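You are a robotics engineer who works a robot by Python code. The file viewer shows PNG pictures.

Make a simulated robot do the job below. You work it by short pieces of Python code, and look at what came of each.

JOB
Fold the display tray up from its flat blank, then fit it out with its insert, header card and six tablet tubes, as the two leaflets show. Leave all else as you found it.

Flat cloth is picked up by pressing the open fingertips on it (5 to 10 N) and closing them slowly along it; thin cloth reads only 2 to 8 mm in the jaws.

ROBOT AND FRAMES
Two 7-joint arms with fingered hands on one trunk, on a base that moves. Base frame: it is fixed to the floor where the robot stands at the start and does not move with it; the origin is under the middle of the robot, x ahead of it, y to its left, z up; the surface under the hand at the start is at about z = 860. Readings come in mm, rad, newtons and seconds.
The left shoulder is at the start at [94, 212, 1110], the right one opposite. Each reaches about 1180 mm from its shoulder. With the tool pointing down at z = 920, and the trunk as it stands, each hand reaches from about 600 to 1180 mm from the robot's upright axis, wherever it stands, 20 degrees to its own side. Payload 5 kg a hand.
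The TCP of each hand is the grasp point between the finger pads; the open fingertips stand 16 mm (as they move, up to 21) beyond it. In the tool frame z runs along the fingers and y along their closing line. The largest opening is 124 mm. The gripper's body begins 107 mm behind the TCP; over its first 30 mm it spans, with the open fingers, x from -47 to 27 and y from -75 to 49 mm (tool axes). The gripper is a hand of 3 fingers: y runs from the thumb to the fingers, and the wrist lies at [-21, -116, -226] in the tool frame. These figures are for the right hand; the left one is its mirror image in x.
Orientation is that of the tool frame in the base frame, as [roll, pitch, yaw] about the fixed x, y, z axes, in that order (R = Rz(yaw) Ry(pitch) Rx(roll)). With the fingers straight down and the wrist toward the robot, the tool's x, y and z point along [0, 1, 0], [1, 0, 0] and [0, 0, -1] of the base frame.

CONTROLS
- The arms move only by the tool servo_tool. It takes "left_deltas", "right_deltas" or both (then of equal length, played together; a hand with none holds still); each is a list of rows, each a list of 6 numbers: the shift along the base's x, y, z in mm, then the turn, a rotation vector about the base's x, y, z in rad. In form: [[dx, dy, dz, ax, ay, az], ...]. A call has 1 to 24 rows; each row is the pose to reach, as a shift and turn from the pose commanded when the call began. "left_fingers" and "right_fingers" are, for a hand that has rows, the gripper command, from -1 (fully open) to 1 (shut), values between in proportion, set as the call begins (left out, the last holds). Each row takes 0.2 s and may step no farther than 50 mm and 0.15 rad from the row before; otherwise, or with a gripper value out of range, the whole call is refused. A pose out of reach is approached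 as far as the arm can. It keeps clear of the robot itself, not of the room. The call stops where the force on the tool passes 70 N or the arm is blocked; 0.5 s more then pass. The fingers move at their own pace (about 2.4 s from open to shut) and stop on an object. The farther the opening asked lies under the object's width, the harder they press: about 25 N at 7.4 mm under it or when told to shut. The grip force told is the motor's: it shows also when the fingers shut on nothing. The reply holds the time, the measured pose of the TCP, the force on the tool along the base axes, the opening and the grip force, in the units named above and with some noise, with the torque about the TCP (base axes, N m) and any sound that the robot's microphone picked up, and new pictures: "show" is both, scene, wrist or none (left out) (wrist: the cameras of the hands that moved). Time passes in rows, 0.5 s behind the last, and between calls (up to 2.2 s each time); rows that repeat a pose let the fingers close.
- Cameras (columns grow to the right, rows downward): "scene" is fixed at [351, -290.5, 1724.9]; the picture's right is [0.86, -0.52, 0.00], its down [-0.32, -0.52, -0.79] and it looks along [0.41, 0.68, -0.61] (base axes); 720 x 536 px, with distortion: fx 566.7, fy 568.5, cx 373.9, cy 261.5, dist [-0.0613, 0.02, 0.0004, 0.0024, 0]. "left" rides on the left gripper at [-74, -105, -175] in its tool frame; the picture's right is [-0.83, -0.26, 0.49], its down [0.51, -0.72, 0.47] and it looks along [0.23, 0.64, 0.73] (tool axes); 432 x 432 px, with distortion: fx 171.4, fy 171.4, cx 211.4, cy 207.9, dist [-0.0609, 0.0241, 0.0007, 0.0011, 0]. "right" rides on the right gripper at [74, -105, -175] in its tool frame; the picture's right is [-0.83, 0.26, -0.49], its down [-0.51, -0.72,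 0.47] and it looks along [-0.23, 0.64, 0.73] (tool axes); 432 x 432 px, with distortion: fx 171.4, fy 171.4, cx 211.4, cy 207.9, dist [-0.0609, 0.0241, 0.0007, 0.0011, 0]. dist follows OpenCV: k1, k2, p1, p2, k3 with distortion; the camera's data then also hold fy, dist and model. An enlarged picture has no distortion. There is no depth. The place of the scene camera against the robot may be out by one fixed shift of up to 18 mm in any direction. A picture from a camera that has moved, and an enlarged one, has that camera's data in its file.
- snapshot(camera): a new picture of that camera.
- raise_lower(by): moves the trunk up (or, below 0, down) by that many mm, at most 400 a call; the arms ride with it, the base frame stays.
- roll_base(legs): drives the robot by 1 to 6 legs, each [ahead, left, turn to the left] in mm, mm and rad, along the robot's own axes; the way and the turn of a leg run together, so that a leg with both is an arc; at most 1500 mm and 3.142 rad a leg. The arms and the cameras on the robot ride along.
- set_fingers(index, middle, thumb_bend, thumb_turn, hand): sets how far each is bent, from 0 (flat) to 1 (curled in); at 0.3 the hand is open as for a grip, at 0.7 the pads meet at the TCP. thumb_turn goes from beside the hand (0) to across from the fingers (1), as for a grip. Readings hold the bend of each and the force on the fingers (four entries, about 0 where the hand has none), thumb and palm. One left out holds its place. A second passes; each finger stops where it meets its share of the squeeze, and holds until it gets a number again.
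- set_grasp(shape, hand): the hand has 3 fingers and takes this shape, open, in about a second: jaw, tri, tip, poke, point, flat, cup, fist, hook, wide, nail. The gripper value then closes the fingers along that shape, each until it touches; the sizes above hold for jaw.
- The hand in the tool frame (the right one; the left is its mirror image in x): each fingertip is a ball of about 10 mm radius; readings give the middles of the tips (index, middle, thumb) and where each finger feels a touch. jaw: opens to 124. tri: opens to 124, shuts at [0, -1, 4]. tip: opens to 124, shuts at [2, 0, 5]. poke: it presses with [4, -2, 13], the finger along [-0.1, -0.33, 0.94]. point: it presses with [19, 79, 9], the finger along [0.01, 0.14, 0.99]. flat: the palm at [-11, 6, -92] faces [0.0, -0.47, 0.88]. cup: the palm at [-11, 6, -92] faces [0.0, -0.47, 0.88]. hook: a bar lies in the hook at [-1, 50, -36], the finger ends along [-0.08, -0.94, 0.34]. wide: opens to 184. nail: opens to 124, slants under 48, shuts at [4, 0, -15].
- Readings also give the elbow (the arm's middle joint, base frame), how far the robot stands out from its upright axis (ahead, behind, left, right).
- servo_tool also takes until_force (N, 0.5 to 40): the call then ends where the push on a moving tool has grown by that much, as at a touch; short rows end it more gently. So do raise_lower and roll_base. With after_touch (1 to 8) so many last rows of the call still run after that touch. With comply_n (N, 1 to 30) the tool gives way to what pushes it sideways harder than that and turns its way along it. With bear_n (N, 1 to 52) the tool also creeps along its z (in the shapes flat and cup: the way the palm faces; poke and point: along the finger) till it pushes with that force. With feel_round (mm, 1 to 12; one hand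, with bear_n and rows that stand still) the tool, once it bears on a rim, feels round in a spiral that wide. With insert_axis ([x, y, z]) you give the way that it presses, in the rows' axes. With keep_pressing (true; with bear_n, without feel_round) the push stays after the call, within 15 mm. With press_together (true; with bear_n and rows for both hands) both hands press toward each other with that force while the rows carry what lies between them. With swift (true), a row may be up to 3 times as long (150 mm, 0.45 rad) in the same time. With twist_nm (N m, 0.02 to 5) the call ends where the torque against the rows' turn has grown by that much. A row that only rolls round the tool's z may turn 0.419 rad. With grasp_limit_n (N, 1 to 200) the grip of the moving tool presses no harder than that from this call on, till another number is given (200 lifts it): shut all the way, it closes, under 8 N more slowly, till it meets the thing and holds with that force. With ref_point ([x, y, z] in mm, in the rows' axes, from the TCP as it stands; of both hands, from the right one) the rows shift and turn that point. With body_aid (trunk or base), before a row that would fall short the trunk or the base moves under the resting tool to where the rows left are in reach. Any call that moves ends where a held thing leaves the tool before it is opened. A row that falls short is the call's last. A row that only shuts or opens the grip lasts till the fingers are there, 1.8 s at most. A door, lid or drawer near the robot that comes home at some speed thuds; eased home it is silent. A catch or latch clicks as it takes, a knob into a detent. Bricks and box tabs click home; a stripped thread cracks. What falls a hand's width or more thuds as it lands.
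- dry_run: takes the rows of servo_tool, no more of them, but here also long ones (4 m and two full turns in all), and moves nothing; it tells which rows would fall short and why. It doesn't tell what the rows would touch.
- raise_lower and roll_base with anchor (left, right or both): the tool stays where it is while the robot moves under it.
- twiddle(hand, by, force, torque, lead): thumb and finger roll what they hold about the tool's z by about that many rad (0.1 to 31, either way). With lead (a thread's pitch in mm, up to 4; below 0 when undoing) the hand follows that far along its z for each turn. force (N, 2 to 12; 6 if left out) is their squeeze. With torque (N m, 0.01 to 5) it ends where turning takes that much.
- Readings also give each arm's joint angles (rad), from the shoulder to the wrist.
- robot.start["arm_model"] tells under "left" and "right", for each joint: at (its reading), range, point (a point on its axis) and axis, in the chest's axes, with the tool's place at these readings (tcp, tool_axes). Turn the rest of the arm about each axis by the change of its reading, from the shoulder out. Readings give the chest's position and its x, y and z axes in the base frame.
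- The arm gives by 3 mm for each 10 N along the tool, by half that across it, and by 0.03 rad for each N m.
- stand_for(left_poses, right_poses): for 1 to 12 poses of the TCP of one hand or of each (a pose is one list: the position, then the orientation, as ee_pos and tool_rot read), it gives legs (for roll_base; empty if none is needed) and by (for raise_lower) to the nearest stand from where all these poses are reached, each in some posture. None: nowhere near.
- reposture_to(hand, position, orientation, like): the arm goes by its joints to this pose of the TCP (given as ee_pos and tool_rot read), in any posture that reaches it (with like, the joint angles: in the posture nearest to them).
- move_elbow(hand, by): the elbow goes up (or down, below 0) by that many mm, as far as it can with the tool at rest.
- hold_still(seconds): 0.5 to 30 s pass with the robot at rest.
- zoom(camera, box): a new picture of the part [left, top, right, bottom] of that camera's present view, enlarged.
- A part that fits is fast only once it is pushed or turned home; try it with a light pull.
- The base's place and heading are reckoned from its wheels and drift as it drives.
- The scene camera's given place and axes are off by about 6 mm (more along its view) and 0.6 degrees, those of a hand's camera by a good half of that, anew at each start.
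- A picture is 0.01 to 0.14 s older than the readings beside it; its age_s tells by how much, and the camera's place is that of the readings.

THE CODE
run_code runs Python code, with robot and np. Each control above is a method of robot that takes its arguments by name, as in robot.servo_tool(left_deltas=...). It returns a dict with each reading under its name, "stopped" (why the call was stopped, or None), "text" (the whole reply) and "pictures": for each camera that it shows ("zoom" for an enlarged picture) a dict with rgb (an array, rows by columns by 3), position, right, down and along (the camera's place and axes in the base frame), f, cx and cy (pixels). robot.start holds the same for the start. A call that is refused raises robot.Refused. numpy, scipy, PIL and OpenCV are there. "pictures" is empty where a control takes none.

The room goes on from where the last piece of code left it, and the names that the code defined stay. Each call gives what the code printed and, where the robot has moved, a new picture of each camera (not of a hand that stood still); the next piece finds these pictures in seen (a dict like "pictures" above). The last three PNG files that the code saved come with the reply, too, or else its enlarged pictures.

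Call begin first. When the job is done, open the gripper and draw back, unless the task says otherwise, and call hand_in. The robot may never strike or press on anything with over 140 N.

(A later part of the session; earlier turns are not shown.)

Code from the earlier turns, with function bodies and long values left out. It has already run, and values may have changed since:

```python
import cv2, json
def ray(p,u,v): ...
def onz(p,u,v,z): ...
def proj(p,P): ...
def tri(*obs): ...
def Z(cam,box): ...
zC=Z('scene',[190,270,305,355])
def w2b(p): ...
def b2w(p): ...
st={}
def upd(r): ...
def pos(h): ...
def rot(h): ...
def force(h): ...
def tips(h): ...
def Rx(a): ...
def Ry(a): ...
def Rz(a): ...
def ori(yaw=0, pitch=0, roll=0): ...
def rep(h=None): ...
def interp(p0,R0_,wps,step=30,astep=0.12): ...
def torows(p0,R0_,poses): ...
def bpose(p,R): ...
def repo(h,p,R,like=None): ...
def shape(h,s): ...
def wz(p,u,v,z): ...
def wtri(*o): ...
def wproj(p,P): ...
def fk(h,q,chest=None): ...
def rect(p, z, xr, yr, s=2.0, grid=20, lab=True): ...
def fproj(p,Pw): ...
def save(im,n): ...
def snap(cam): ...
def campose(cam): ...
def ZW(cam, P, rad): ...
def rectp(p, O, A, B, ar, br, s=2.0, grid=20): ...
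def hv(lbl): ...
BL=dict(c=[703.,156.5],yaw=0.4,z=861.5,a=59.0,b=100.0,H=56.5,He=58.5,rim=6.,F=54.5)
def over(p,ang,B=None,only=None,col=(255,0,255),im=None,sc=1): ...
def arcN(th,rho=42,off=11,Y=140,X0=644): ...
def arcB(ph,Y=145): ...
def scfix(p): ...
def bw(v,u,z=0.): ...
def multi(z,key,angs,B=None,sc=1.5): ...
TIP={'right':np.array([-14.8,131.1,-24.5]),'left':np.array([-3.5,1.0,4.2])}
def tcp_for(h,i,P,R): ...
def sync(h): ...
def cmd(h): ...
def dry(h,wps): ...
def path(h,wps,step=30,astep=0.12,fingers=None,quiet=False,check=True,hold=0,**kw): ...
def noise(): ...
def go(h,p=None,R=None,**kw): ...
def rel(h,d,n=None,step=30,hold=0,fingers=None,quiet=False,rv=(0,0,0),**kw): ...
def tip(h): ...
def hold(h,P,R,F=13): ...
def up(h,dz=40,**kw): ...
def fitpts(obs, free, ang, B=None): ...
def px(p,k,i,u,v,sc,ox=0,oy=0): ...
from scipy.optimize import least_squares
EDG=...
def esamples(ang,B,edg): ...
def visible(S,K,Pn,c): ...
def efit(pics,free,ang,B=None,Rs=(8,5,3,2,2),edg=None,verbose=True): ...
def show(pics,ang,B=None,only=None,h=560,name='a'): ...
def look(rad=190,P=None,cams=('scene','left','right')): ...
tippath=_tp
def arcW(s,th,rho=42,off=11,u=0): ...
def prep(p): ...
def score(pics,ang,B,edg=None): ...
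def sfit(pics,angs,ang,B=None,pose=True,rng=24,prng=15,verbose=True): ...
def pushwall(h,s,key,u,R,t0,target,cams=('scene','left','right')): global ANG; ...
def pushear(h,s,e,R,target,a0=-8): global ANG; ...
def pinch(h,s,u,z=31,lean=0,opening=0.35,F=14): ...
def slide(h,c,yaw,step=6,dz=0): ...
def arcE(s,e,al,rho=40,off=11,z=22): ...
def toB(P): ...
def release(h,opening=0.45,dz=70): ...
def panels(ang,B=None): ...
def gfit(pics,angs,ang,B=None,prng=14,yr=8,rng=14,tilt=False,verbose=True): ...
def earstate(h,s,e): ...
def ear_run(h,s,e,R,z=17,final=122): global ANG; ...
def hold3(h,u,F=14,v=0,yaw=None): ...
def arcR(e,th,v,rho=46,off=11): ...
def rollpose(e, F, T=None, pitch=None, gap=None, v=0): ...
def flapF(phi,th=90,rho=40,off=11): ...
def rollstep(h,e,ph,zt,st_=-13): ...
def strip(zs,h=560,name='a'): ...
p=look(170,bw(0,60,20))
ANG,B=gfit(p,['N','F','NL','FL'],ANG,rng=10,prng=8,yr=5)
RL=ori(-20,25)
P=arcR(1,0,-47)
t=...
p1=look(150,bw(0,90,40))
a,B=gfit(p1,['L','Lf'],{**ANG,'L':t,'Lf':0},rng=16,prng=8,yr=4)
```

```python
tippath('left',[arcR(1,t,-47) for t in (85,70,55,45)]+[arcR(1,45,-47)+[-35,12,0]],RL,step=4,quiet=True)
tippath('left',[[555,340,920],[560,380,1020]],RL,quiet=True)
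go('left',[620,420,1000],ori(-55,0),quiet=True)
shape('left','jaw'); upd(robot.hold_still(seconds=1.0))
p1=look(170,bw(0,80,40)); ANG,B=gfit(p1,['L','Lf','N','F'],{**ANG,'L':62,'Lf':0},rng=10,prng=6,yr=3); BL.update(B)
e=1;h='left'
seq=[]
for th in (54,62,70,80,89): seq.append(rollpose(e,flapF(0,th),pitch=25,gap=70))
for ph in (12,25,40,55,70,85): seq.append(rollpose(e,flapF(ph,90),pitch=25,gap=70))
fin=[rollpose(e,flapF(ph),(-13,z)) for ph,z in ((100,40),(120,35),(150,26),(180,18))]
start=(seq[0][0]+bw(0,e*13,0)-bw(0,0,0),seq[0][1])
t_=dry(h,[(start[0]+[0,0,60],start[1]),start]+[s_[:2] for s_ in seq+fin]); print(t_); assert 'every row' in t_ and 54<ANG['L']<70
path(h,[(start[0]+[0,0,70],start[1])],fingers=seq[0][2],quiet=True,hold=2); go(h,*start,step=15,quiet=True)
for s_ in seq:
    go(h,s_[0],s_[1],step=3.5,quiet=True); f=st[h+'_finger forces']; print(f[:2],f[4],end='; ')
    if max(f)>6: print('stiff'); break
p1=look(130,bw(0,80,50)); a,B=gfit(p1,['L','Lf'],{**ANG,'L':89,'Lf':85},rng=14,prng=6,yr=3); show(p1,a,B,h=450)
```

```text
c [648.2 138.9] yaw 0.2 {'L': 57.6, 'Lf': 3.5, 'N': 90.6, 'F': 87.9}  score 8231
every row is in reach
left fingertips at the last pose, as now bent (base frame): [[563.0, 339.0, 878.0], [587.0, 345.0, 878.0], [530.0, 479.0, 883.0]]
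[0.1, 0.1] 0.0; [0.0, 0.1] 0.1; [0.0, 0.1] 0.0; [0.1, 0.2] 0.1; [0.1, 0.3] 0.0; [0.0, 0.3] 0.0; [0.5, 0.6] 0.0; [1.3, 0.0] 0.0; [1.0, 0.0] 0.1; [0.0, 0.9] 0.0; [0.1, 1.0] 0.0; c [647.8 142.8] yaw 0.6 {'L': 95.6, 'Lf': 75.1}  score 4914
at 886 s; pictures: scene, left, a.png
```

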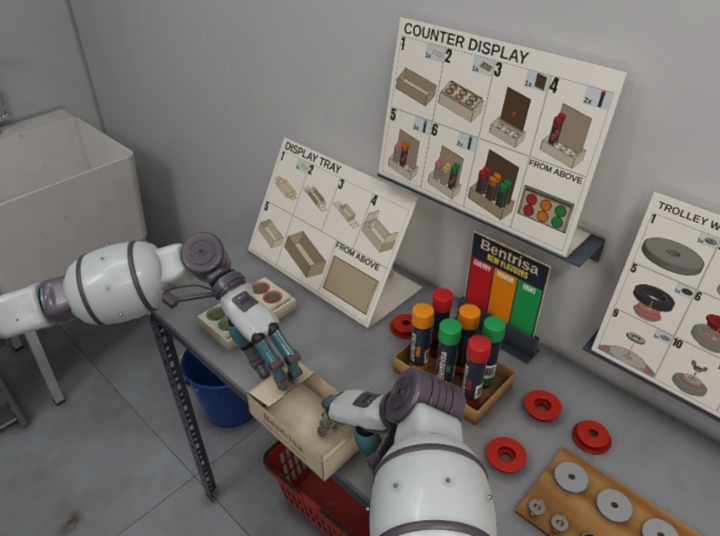

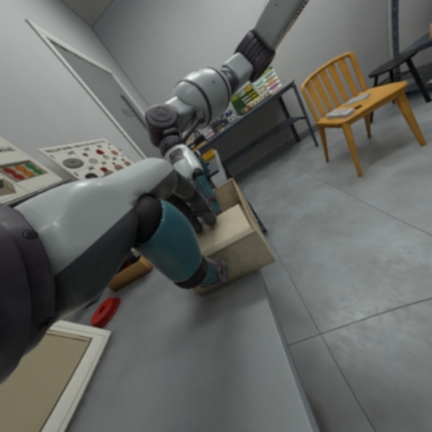

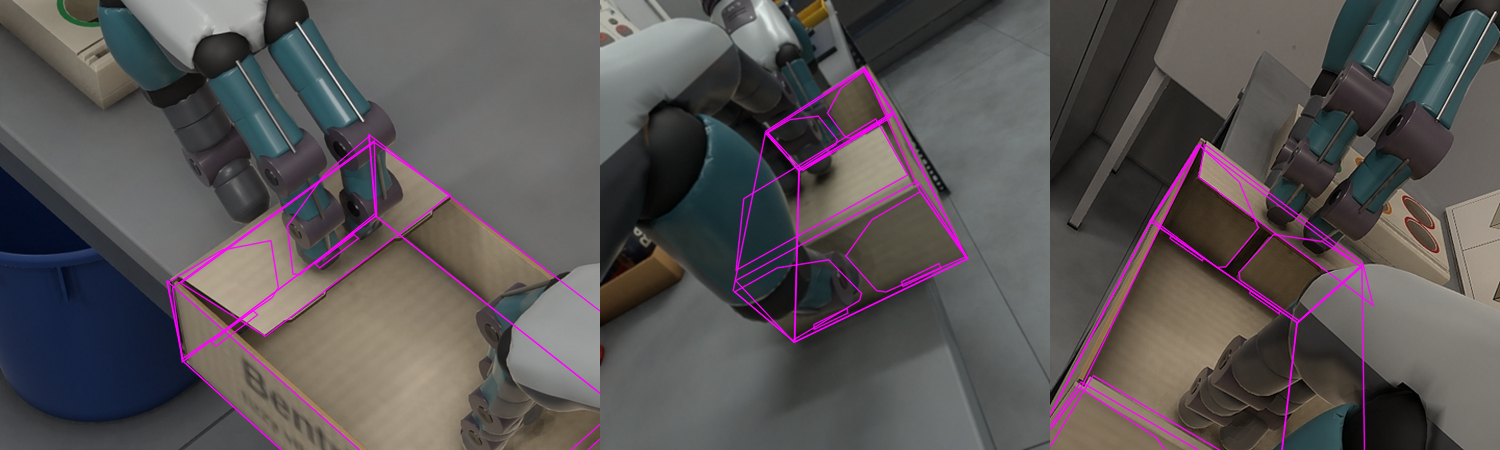

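```python
for ph,zt in ((100,40),(118,36),(135,31),(148,27),(158,24)):
    if rollstep(h,e,ph,zt,st_=-15)>8: break
print([toB(t) for t in tips(h)])
strip([ZW('right',bw(0,88,25),80),scfix(ZW('scene',bw(0,90,30),70))],h=500)
```

```text
100 gap 65 [0.1, 0.6] 0.0 [ 0.8 -0.1  0.3]
118 gap 62 [0.0, 0.6] 0.0 [-0.4 -0.8  0.1]
135 gap 56 [0.4, 0.5] 1.9 [-0.7  0.7  1.2]
148 gap 50 [0.8, 0.3] 3.0 [0.4 2.5 2.2]
158 gap 45 [1.1, 0.2] 5.7 [0.1 4.9 2.6]
[array([-11.3,  73.3,  27.3]), array([13.6, 72.5, 28.9]), array([ -2.5, 109.5,  29. ])]
at 893 s; pictures: scene, left, a.png
```

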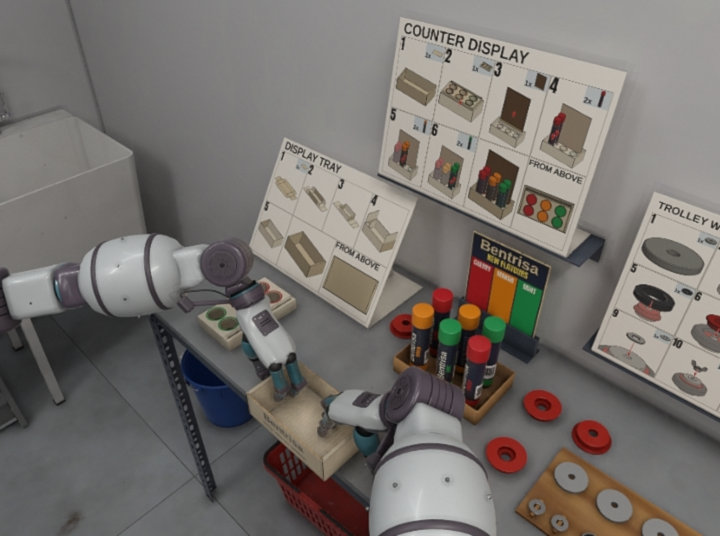

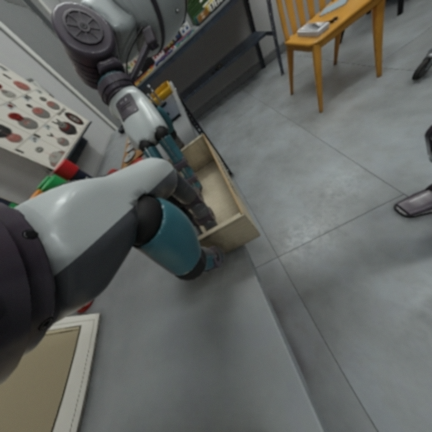

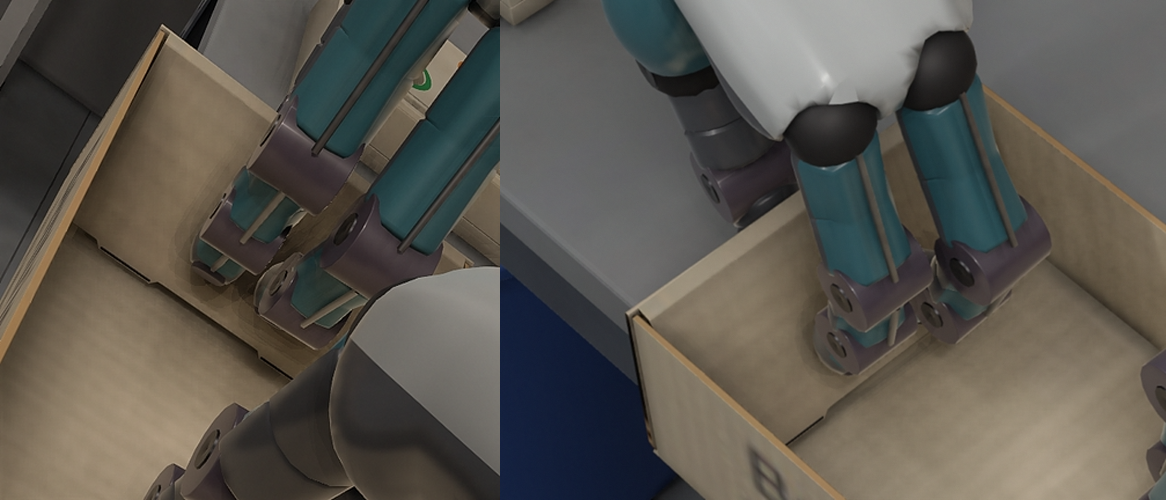

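```python
P,R,g,pit,gap=rollpose(e,(18,20),(-15,20))
go(h,P,R,step=2); 
if st['stopped']: go(h,P,R,step=2)
print([toB(t) for t in tips(h)])
r=rel(h,[0,0,0],n=6,fingers=1,grasp_limit_n=25); print([toB(t) for t in tips(h)],st['left_touch']); print([l for l in r['text'].split('\n') if l.split(':')[0] not in st])
strip([ZW('right',bw(0,90,20),70),scfix(ZW('scene',bw(0,90,30),70))],h=500)
```

```text
left pos [644.4 233.7 887.7] z [0.0, -0.01, -1.0] y [0.01, -1.0, 0.01] F [ 0.3 -0.8  0.2] w 27.2 g 0.0 ff [0.5, 0.4, 0.1, 0.0, 0.1, 0.0]
STOPPED: stopped in row 4 (left hand): the held thing left the tool; the commanded pose is now the measured one
left pos [643.7 236.  887. ] z [-0.0, -0.01, -1.0] y [0.0, -1.0, 0.01] F [-0.4 -1.9 -0.2] w 25.7 g 0.1 ff [1.0, 1.1, 0.0, 0.0, 0.0, 0.0]
[array([-11.6,  75.3,  21.7]), array([12.2, 73. , 20.9]), array([ -4.2, 121.1,  22.2])]
left pos [646.1 239.5 884.2] z [-0.0, -0.01, -1.0] y [0.0, -1.0, 0.01] F [-1.2  5.1 -0.3] w 12.6 g 25.0 ff [10.1, 3.1, 0.1, 0.0, 18.3, 0.0]
[array([-9.3, 86.4, 20.4]), array([12.8, 85. , 21. ]), array([ -2.4, 107.5,  22.3])] [[-8.4, 7.3, 2.8], [15.0, 7.1, 1.6], [0.0, 0.3, 0.9]]
[]
at 899 s; pictures: scene, left, a.png
```

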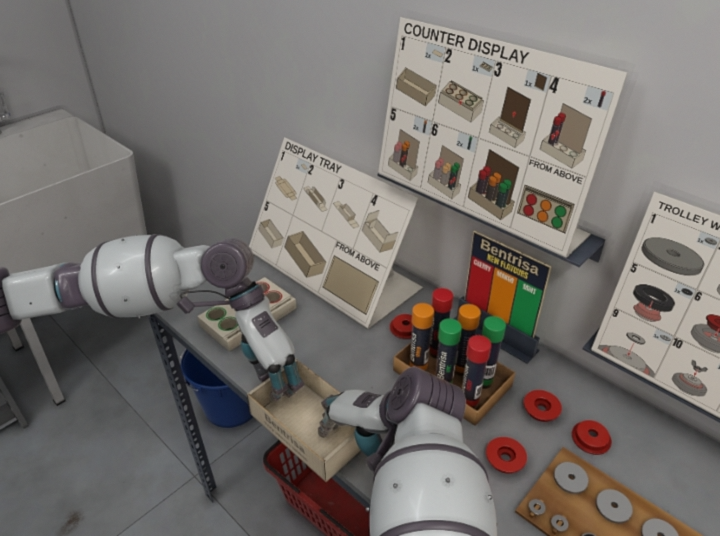

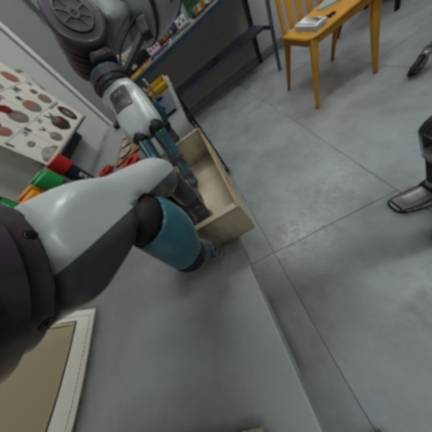

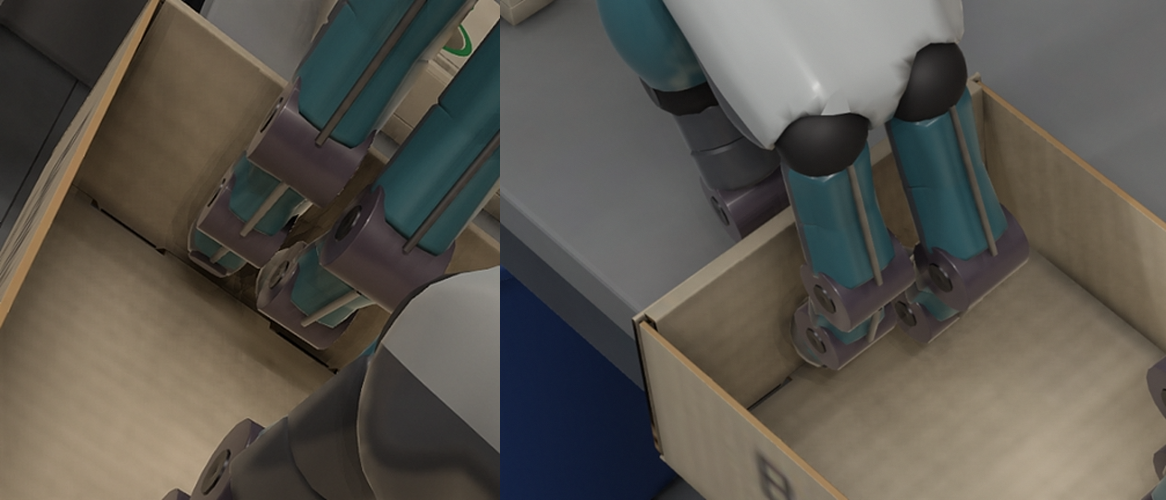

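```python
for i in range(3):
    r=rel(h,[0,1.5,0],n=2,hold=1); 
    if force(h)[1]<-0.5: break
print(st['left_touch'])
z0=ZW('right',bw(-20,95,8),45)
r=rel(h,[0,-3,0],n=5,fingers=0.55)
up('left',80,step=12)
go('left',[640,380,985],ori(-60),quiet=True)
strip([z0,ZW('right',bw(-10,95,15),55),scfix(ZW('scene',bw(0,90,30),60))],h=560)
```

```text
left pos [646.  239.5 884.6] z [-0.0, -0.01, -1.0] y [0.0, -1.0, 0.01] F [0.3 2.6 1.3] w 11.5 g 24.7 ff [10.3, 5.6, 0.1, 0.0, 18.9, 0.1]
left pos [644.4 239.9 884.6] z [-0.0, -0.01, -1.0] y [0.0, -1.0, 0.01] F [-0.4  2.1  0.1] w 11.5 g 24.8 ff [10.8, 6.1, 0.0, 0.0, 18.6, 0.0]
left pos [644.6 241.3 885.3] z [-0.0, -0.01, -1.0] y [0.01, -1.0, 0.01] F [ 1.2 -2.6 -1.9] w 11.0 g 24.7 ff [10.8, 7.2, 0.0, 0.0, 16.5, 0.1]
[[-8.4, 7.7, 3.2], [15.0, 7.1, 2.1], [0.3, 0.7, 2.3]]
left pos [645.4 238.1 886.8] z [-0.0, -0.01, -1.0] y [0.01, -1.0, 0.01] F [ 0.3 -0.3 -0.2] w 27.1 g 0.0 ff [0.0, 0.0, 0.1, 0.0, 0.1, 0.1]
at 913 s; pictures: scene, left, a.png
```

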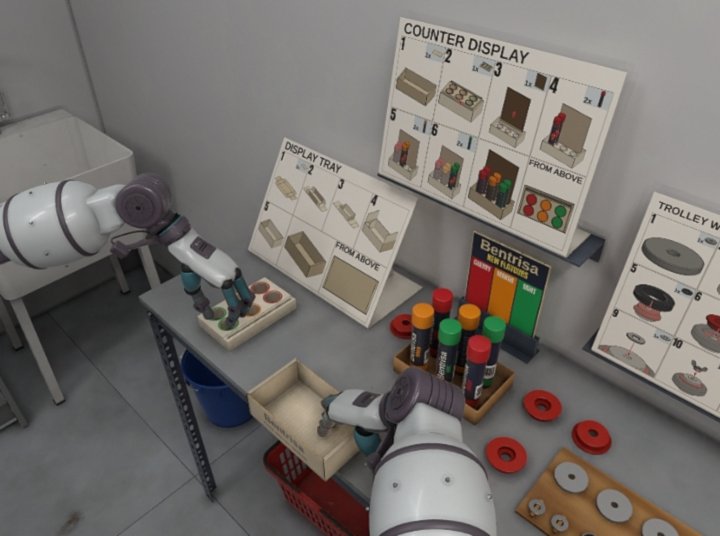

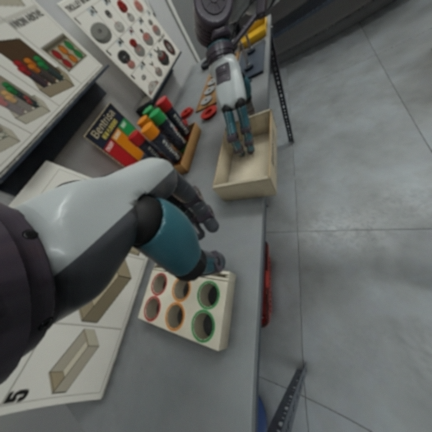

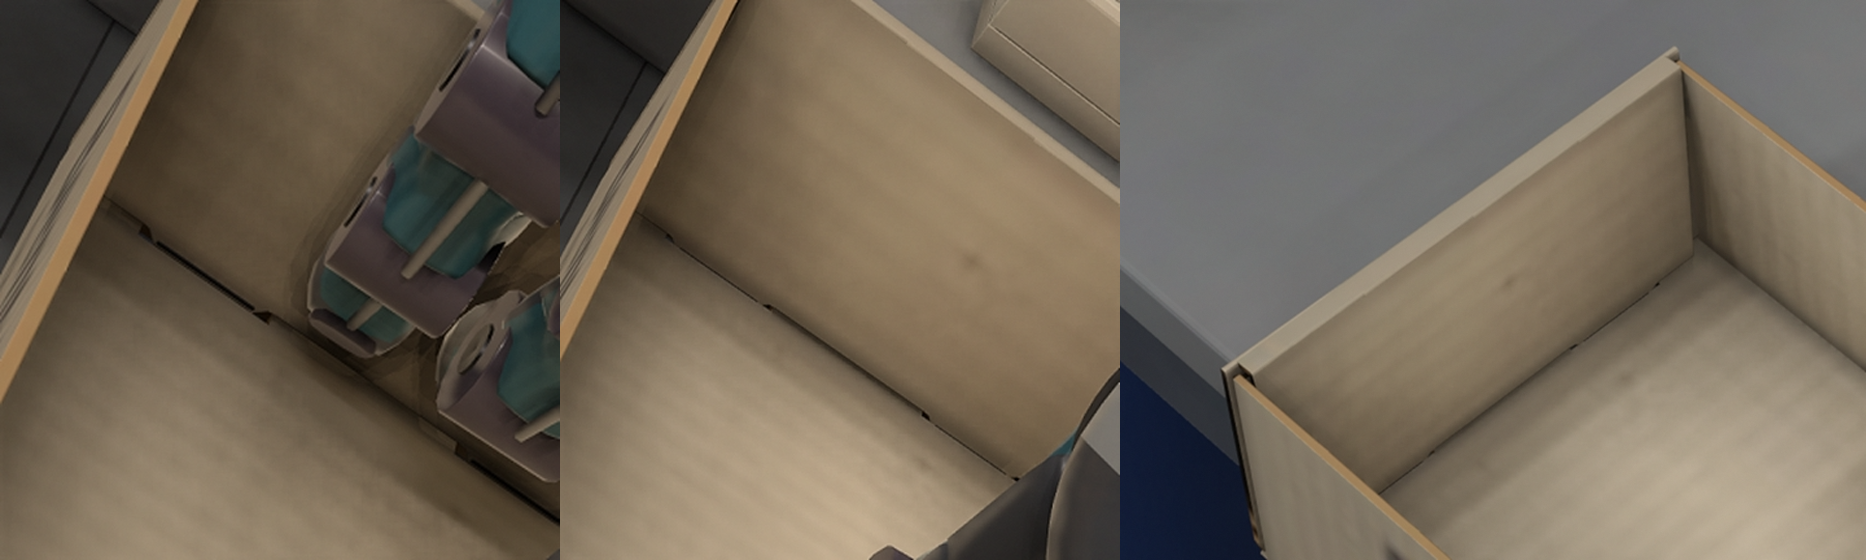

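```python
ANG.update(L=90,Lf=180,NL=90,FL=90,N=90,F=88)
for k in('NL','FL','s0','s1'): EDG.pop(k,None)
EDG['L']=[(0,1),(1,2),(2,3),(3,0)]; EDG['Lf']=[(0,1)]
up('right',95,step=12)
go('right',[650,20,990],ori(20),quiet=True)
go('left',[640,380,985],ori(-30),quiet=True)
p=look(150); ANG,B=gfit(p,['N','F'],ANG,rng=6,prng=8,yr=4); BL.update(B)
pinch('right',1,0,z=38,F=15)
slide('right',[705,185],0,dz=1)
release('right')
go('right',[660,-30,990],ori(25),quiet=True)
p=look(140); ANG,B=gfit(p,['N','F'],ANG,rng=6,prng=12,yr=10); BL.update(B); show(p,ANG,h=450,only=['base','N','F','L','R','Lf','Rf'])
```

```text
c [647.5 134.5] yaw 0.4 {'N': 92.5, 'F': 87.5}  score 4971
right pos [706.5 135.2 898.4] z [-0.01, 0.0, -1.0] y [1.0, 0.01, -0.01] F [-0.   0.3  0.3] w 0.0 g 14.9 ff [7.2, 4.6, 0.0, 0.0, 11.5, 0.0]
[[8.6, 6.5, 4.2], [-15.9, 6.3, 3.5], [1.2, -11.1, 2.8]]
right pos [763.8 183.9 899.5] z [-0.01, 0.0, -1.0] y [1.0, 0.0, -0.01] F [-0.2  0.3  0.8] w 0.0 g 15.1 ff [7.4, 4.4, 0.0, 0.1, 11.7, 0.1]
c [704.7 188.9] yaw -3.9 {'N': 90.6, 'F': 87.7}  score 6148
at 940 s; pictures: scene, right, left, a.png
```

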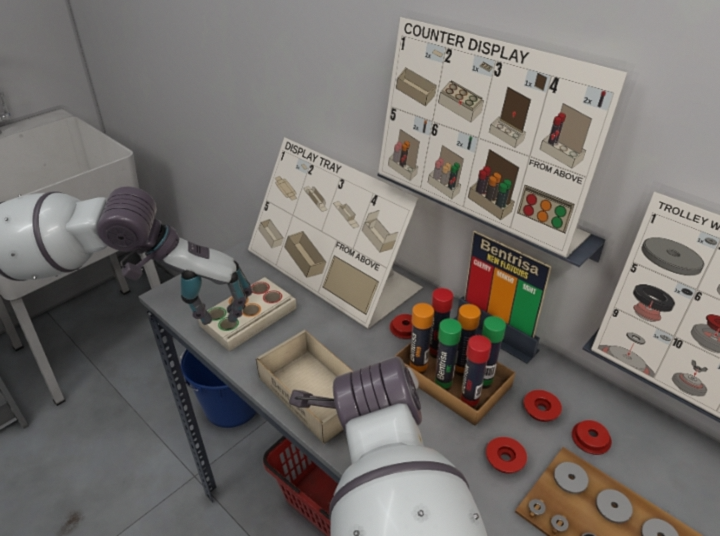

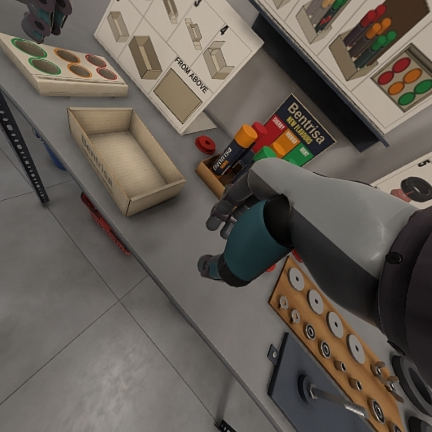

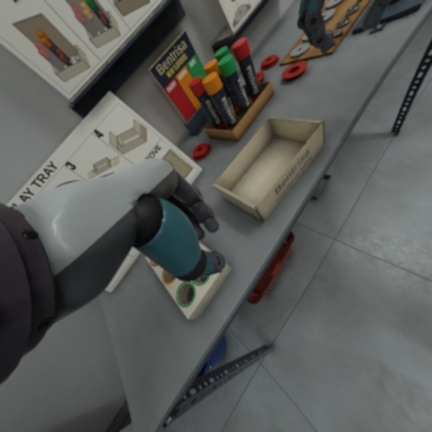

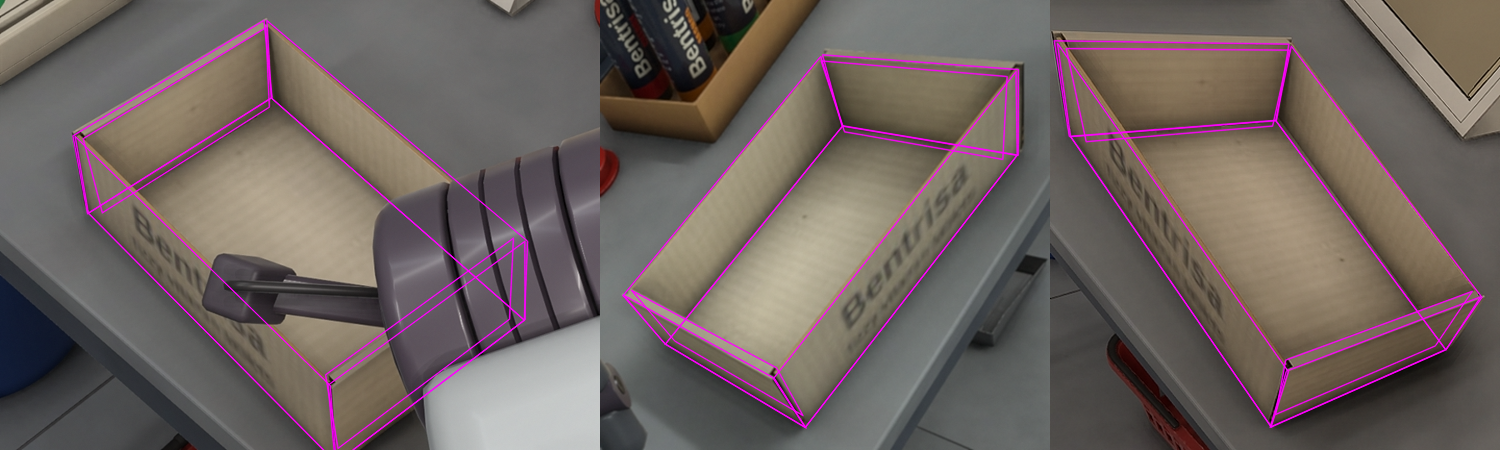

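```python
go('left',[700,590,980],ori(-20),quiet=True)
go('right',[680,270,1000],ori(0),quiet=True)
zl=ZW('left',[745,455,885],115); zr=ZW('right',[745,455,885],115)
xr,yr=(640,860),(385,530)
save(np.hstack([rect(z,890,xr,yr,s=4,grid=10) for z in (zl,zr,scfix(zC))]),'a')
```

```text
at 945 s; pictures: scene, right, left, a.png
```

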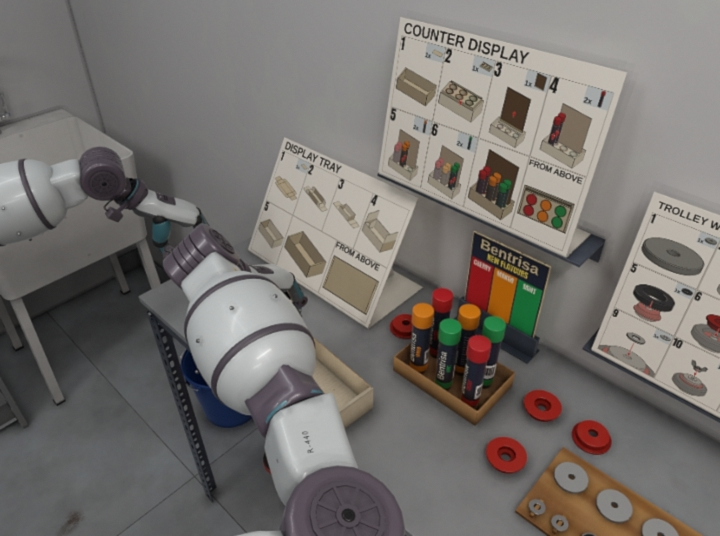

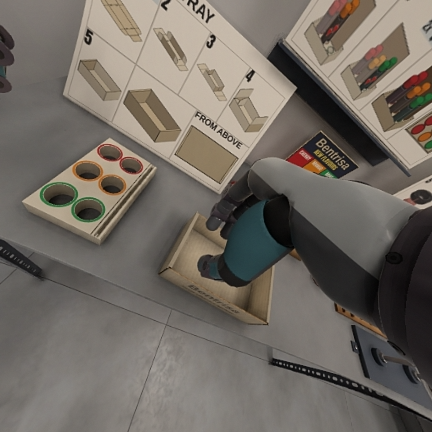

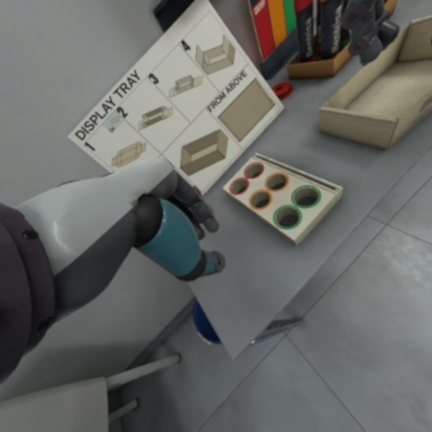

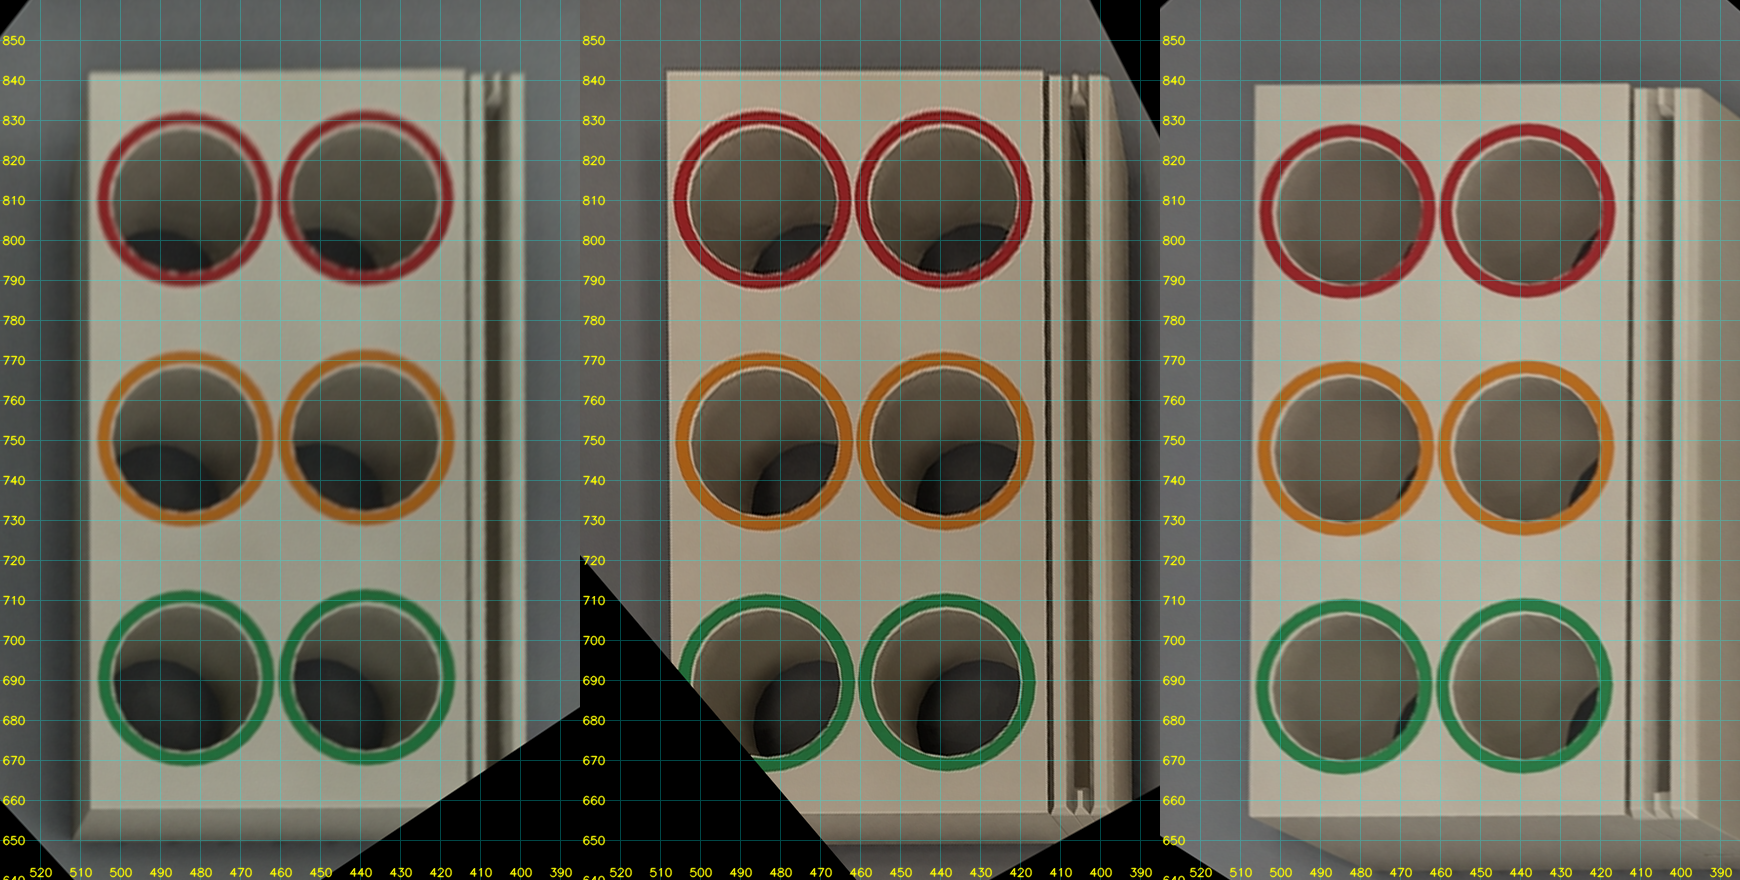

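```python
go('right',[670,150,1010],ori(20),quiet=True)
RL=ori(-90)
print(dry('left',[([750,461,960],RL),([750,461,885],RL),([750,461,960],RL),([700,190,970],ori(-4)),([700,190,885],ori(-4))]))
go('left',[745,470,970],RL,quiet=True)
shape('left','tip')
rel('left',[0,0,0],n=10,fingers=0.72,hold=2,grasp_limit_n=20); upd(robot.hold_still(seconds=1)); print(st['left_fingertips'],st['left_joint angles'])
```

```text
every row is in reach
left fingertips at the last pose, as now bent (base frame): [[642.0, 378.0, 880.0], [638.0, 402.0, 880.0], [594.0, 377.0, 881.0]]
left pos [746.1 469.3 970.6] z [-0.0, 0.0, -1.0] y [-0.0, -1.0, -0.0] F [ 0.5 -0.6  0.4] w 14.9 g 0.0 ff [0.0, 0.0, 0.0, 0.1, 0.0, 0.1]
[[-3.1, 18.2, 6.2], [12.4, -4.3, -56.2], [0.3, -20.3, 4.6]] [1.592, 0.693, -0.918, 1.045, 1.735, -1.578, -1.307]
at 955 s; pictures: scene, right, left
```

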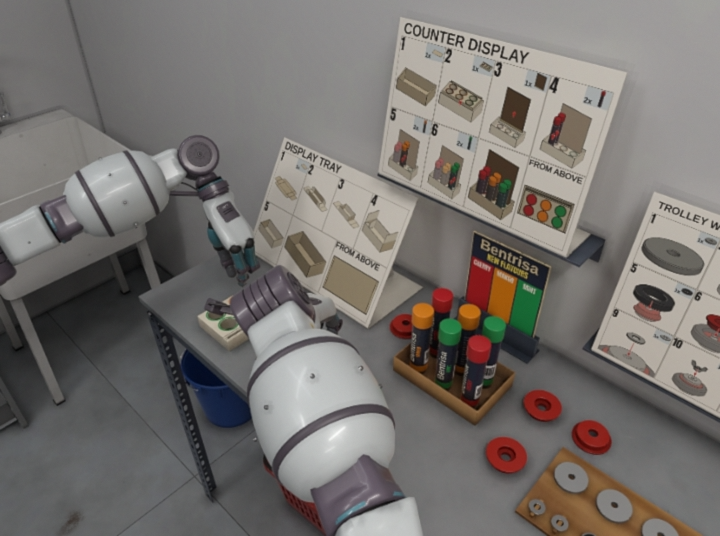

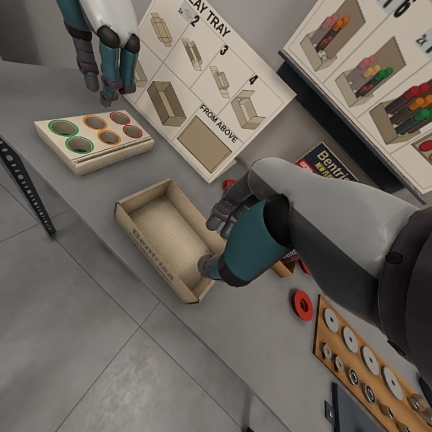

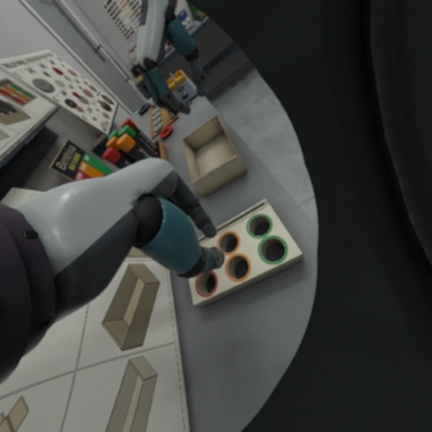

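```python
RL=ori(-83); TIP['left']=np.array([-1.4,-1.0,5.4])
tippath('left',[[750,461.2,930],[750,461.2,905]],RL,step=15); print(tips('left'))
r=tippath('left',[[750,461.2,877]],RL,step=2,until_force=3); print(tips('left'),st.get('left_touch'))
strip([ZW('left',[750,461,890],60),ZW('right',[750,461,900],70)],h=500)
```

```text
left pos [752.2 459.9 910.5] z [-0.0, -0.0, -1.0] y [0.12, -0.99, 0.0] F [ 0.3 -0.5 -0.1] w 14.9 g 0.2 ff [0.0, 0.1, 0.1, 0.1, 0.0, 0.1]
[[751.2 441.4 904.4]
 [764.1 465.8 966.7]
 [750.1 480.1 905.8]]
left pos [752.5 459.  881.8] z [-0.0, -0.0, -1.0] y [0.12, -0.99, 0.0] F [-0.7  0.6 -1. ] w 14.9 g 0.1 ff [0.1, 0.0, 0.0, 0.0, 0.0, 0.0]
[[751.6 440.5 875.6]
 [764.5 464.8 938. ]
 [750.5 479.2 877.2]] [[-8.4, 7.7, 3.2], [15.0, 7.1, 2.1], [0.3, 0.7, 2.3]]
at 960 s; pictures: scene, left, a.png
```

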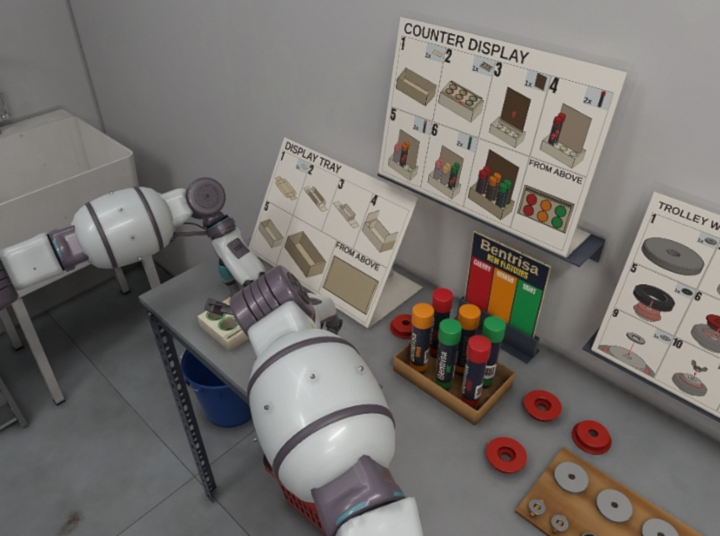

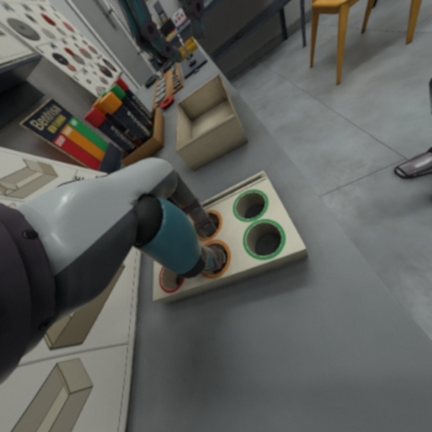

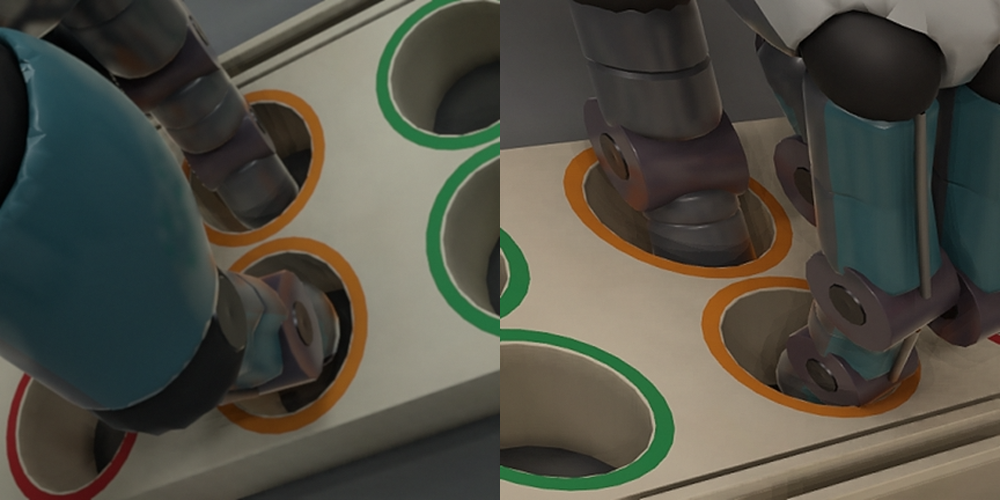

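```python
rel('left',[0,0,0],n=4,fingers=1,grasp_limit_n=22); print(st['left_fingertips'],st['left_touch'])
rel('left',[0,0,20],step=5,hold=3); print(st['left_mean force'] if 'left_mean force' in st else '')
# ring-based pose of the insert
HOLES={'R':(0,60),'O':(0,0),'G':(0,-60)}
def ringmask(rgb,c):
    hsv=cv2.cvtColor(np.ascontiguousarray(rgb),cv2.COLOR_RGB2HSV).astype(int);H,S_,V=hsv[...,0],hsv[...,1],hsv[...,2]
    if c=='R': return ((H<6)|(H>168))&(S_>130)&(V>50)
    if c=='O': return (H>9)&(H<22)&(S_>150)&(V>80)
    if c=='G': return (H>55)&(H<80)&(S_>110)&(V>45)
def iR(x): return Rz(x[3])@Ry(x[4])@Rx(x[5])
def ifit(pics,x0,free=(0,1,2,3,4,5),verbose=True,rr=20.4):
    # x = web centre on the top face (X,Y,Z), yaw, roll, pitch ; insert frame: +v toward the slot, +u toward red
    x=np.array(x0,float);free=list(free)
    for gate in (7,4,2.8,2.6):
        data=[]
        for p in pics:
            for c,(_,u) in HOLES.items():
                vv,uu=np.nonzero(ringmask(p['rgb'],c))
                if len(uu)<20: continue
                k=max(1,len(uu)//1500);uu,vv=uu[::k],vv[::k]
                d=b2w(np.array(p['along'])+((uu-p['cx'])/p['f'])[:,None]*np.array(p['right'])+((vv-p['cy'])/p['f'])[:,None]*np.array(p['down']));o=b2w(p['position'])
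                data.append([o,d,u,None])
        def res(xx,dd):
            o,d,u,_=dd;R=iR(xx);oo=R.T@(o-xx[:3]);d2=d@R;q=oo+d2*(-oo[2]/d2[:,2])[:,None]
            return np.hypot(abs(q[:,0])-22.55,q[:,1]-u)-rr
        for dd in data: dd[1]=dd[1][abs(res(x,dd))<gate]
        def f(z):
            xx=x.copy();xx[free]=z;return np.concatenate([res(xx,dd) for dd in data if len(dd[1])])
        s=least_squares(f,x[free]);x[free]=s.x
    if verbose: print('insert',np.round(x,1),'n',len(s.fun),'rms %.2f'%np.sqrt(np.mean(s.fun**2)))
    return x
def iover(p,x,im=None,sc=1,col=(0,255,255)):
    if im is None: im=cv2.resize(p['rgb'],None,fx=sc,fy=sc,interpolation=cv2.INTER_CUBIC)
    R=iR(x);c=np.array([[-46.5,-92.5],[62.8,-92.5],[62.8,92.5],[-46.5,92.5]]);a=np.linspace(0,2*np.pi,30)
    L=[np.c_[c,[0]*4],np.c_[c,[-30]*4]]+[np.c_[s*22.55+18.5*np.cos(a),u+18.5*np.sin(a),0*a] for s in(-1,1) for u in(-60,0,60)]
    for v in L:
        uv=(fproj(p,x[:3]+v@R.T)+.5)*sc-.5;cv2.polylines(im,[np.round(uv*16).astype(np.int32)],True,col,1,cv2.LINE_AA,4)
    return im
for z in (zl,zr): ifit([z],[750,461,890,-90,0,0])
x0=ifit([zl,zr],[750,461,890,-90,0,0])
pl=ZW('left',[750,455,905],115); pr=ZW('right',[750,455,905],115)
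x1=ifit([pl,pr],[750,461,910,-90,0,0]); ifit([pl],x1); ifit([pr],x1)
save(np.hstack([iover(pl,x1,sc=1.3),iover(pr,x1,sc=1.3)]),'a')
```

```text
left pos [752.5 459.2 882. ] z [0.0, -0.0, -1.0] y [0.12, -0.99, 0.0] F [-0.9 -0.2 -0.3] w 2.6 g 22.3 ff [19.7, 0.0, 0.0, 0.0, 19.6, 0.0]
[[-2.9, 9.9, 4.9], [12.9, -3.9, -68.2], [0.5, -12.3, 2.9]] [[-2.1, 4.0, 4.7], None, [-1.4, -4.2, 3.4]]
left pos [751.8 459.9 900.7] z [0.0, -0.0, -1.0] y [0.12, -0.99, 0.0] F [ 0.9 -0.3 -0.3] w 2.6 g 21.8 ff [19.8, 0.0, 0.0, 0.1, 19.7, 0.0]
[0.03, 0.12, -0.26]
insert [750.5 461.1 890.1 -89.9  -0.4  -0.1] n 4879 rms 0.72
insert [748.9 460.8 891.1 -89.7   0.2   0.3] n 6516 rms 0.89
insert [749.7 461.1 890.4 -89.7   0.1   0.2] n 11394 rms 0.89
insert [748.  460.2 913.8 -92.7   2.7  -0. ] n 9258 rms 1.00
insert [748.3 457.6 908.8 -93.    2.4  -0.6] n 3903 rms 0.70
insert [748.8 460.7 913.2 -92.9   2.7   0. ] n 5606 rms 0.90
at 963 s; pictures: scene, left, a.png
```

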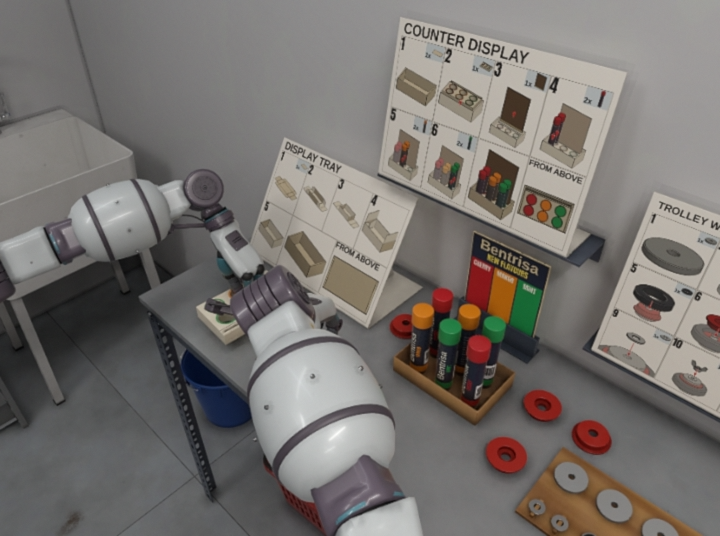

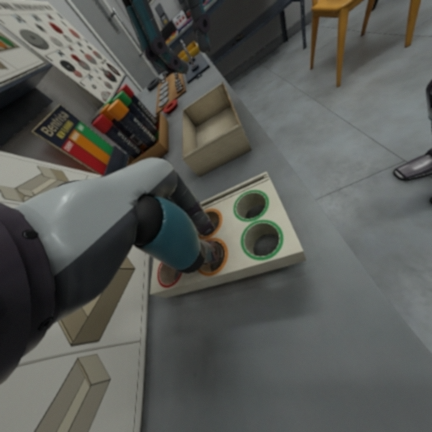

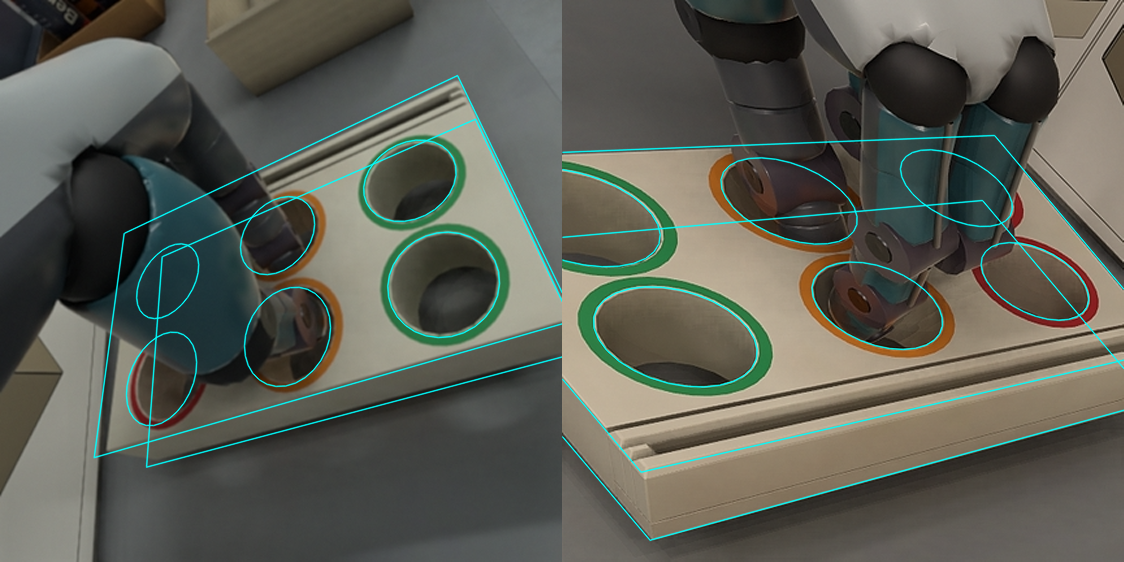

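```python
go('right',[700,-20,990],ori(35),quiet=True)
p=look(140); ANG,B=gfit(p,['N','F'],ANG,rng=4,prng=4,yr=2.4); BL.update(B)
xin=np.array([748.3,459,909.,-93,2.6,-0.3])
GI=(rot('left').T@(xin[:3]-pos('left')), rot('left').T@iR(xin))   # insert in the tool frame
def tool_for_insert(P,Ri): R=Ri@GI[1].T; return np.array(P)-R@GI[0],R
Ri=Rz(BL['yaw'])
path('left',[(cmd('left')[0]+[0,0,65],None),tool_for_insert([720,340,975],Rz(-45)),tool_for_insert(bw(-8.15,0,114),Ri),tool_for_insert(bw(-8.15,0,97),Ri)],step=15,astep=0.08)
pl=ZW('left',bw(0,-20,75),130); pr=ZW('right',bw(0,0,75),130); ps=scfix(ZW('scene',bw(0,0,70),110))
xg=np.r_[bw(-8.15,0,97),BL['yaw'],0,0]
for q in (pl,pr,ps): 
    try: ifit([q],xg)
    except Exception as ex: print(ex)
x1=ifit([pl,pr],xg); print(xg)
on=['N','F','L','R']
save(np.hstack([over(q,ANG,only=on,im=iover(q,x1,sc=s_),sc=s_)[:560] for q,s_ in ((pl,1.3),(pr,1.3),(ps,1.04))]),'a')
```

```text
c [704.6 190.8] yaw -4.0 {'N': 90.0, 'F': 88.3}  score 6459
left pos [697.5 192.5 947.7] z [0.05, 0.0, -1.0] y [0.99, 0.09, 0.05] F [-0.6  0.3 -0.4] w 2.3 g 22.1 ff [20.2, 0.1, 0.1, 0.0, 20.2, 0.0]
insert [699.4 190.8 955.5  -3.    0.2  -0.5] n 3274 rms 0.68
insert [696.7 190.7 961.9  -2.7   0.1   0.4] n 5187 rms 0.87
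insert [699.4 189.8 956.5  -2.7   1.    0.2] n 6070 rms 0.80
insert [696.3 190.2 962.2  -2.7   0.4   0.4] n 8103 rms 1.03
[696.4 191.4 958.   -4.    0.    0. ]
at 971 s; pictures: scene, right, left, a.png
```

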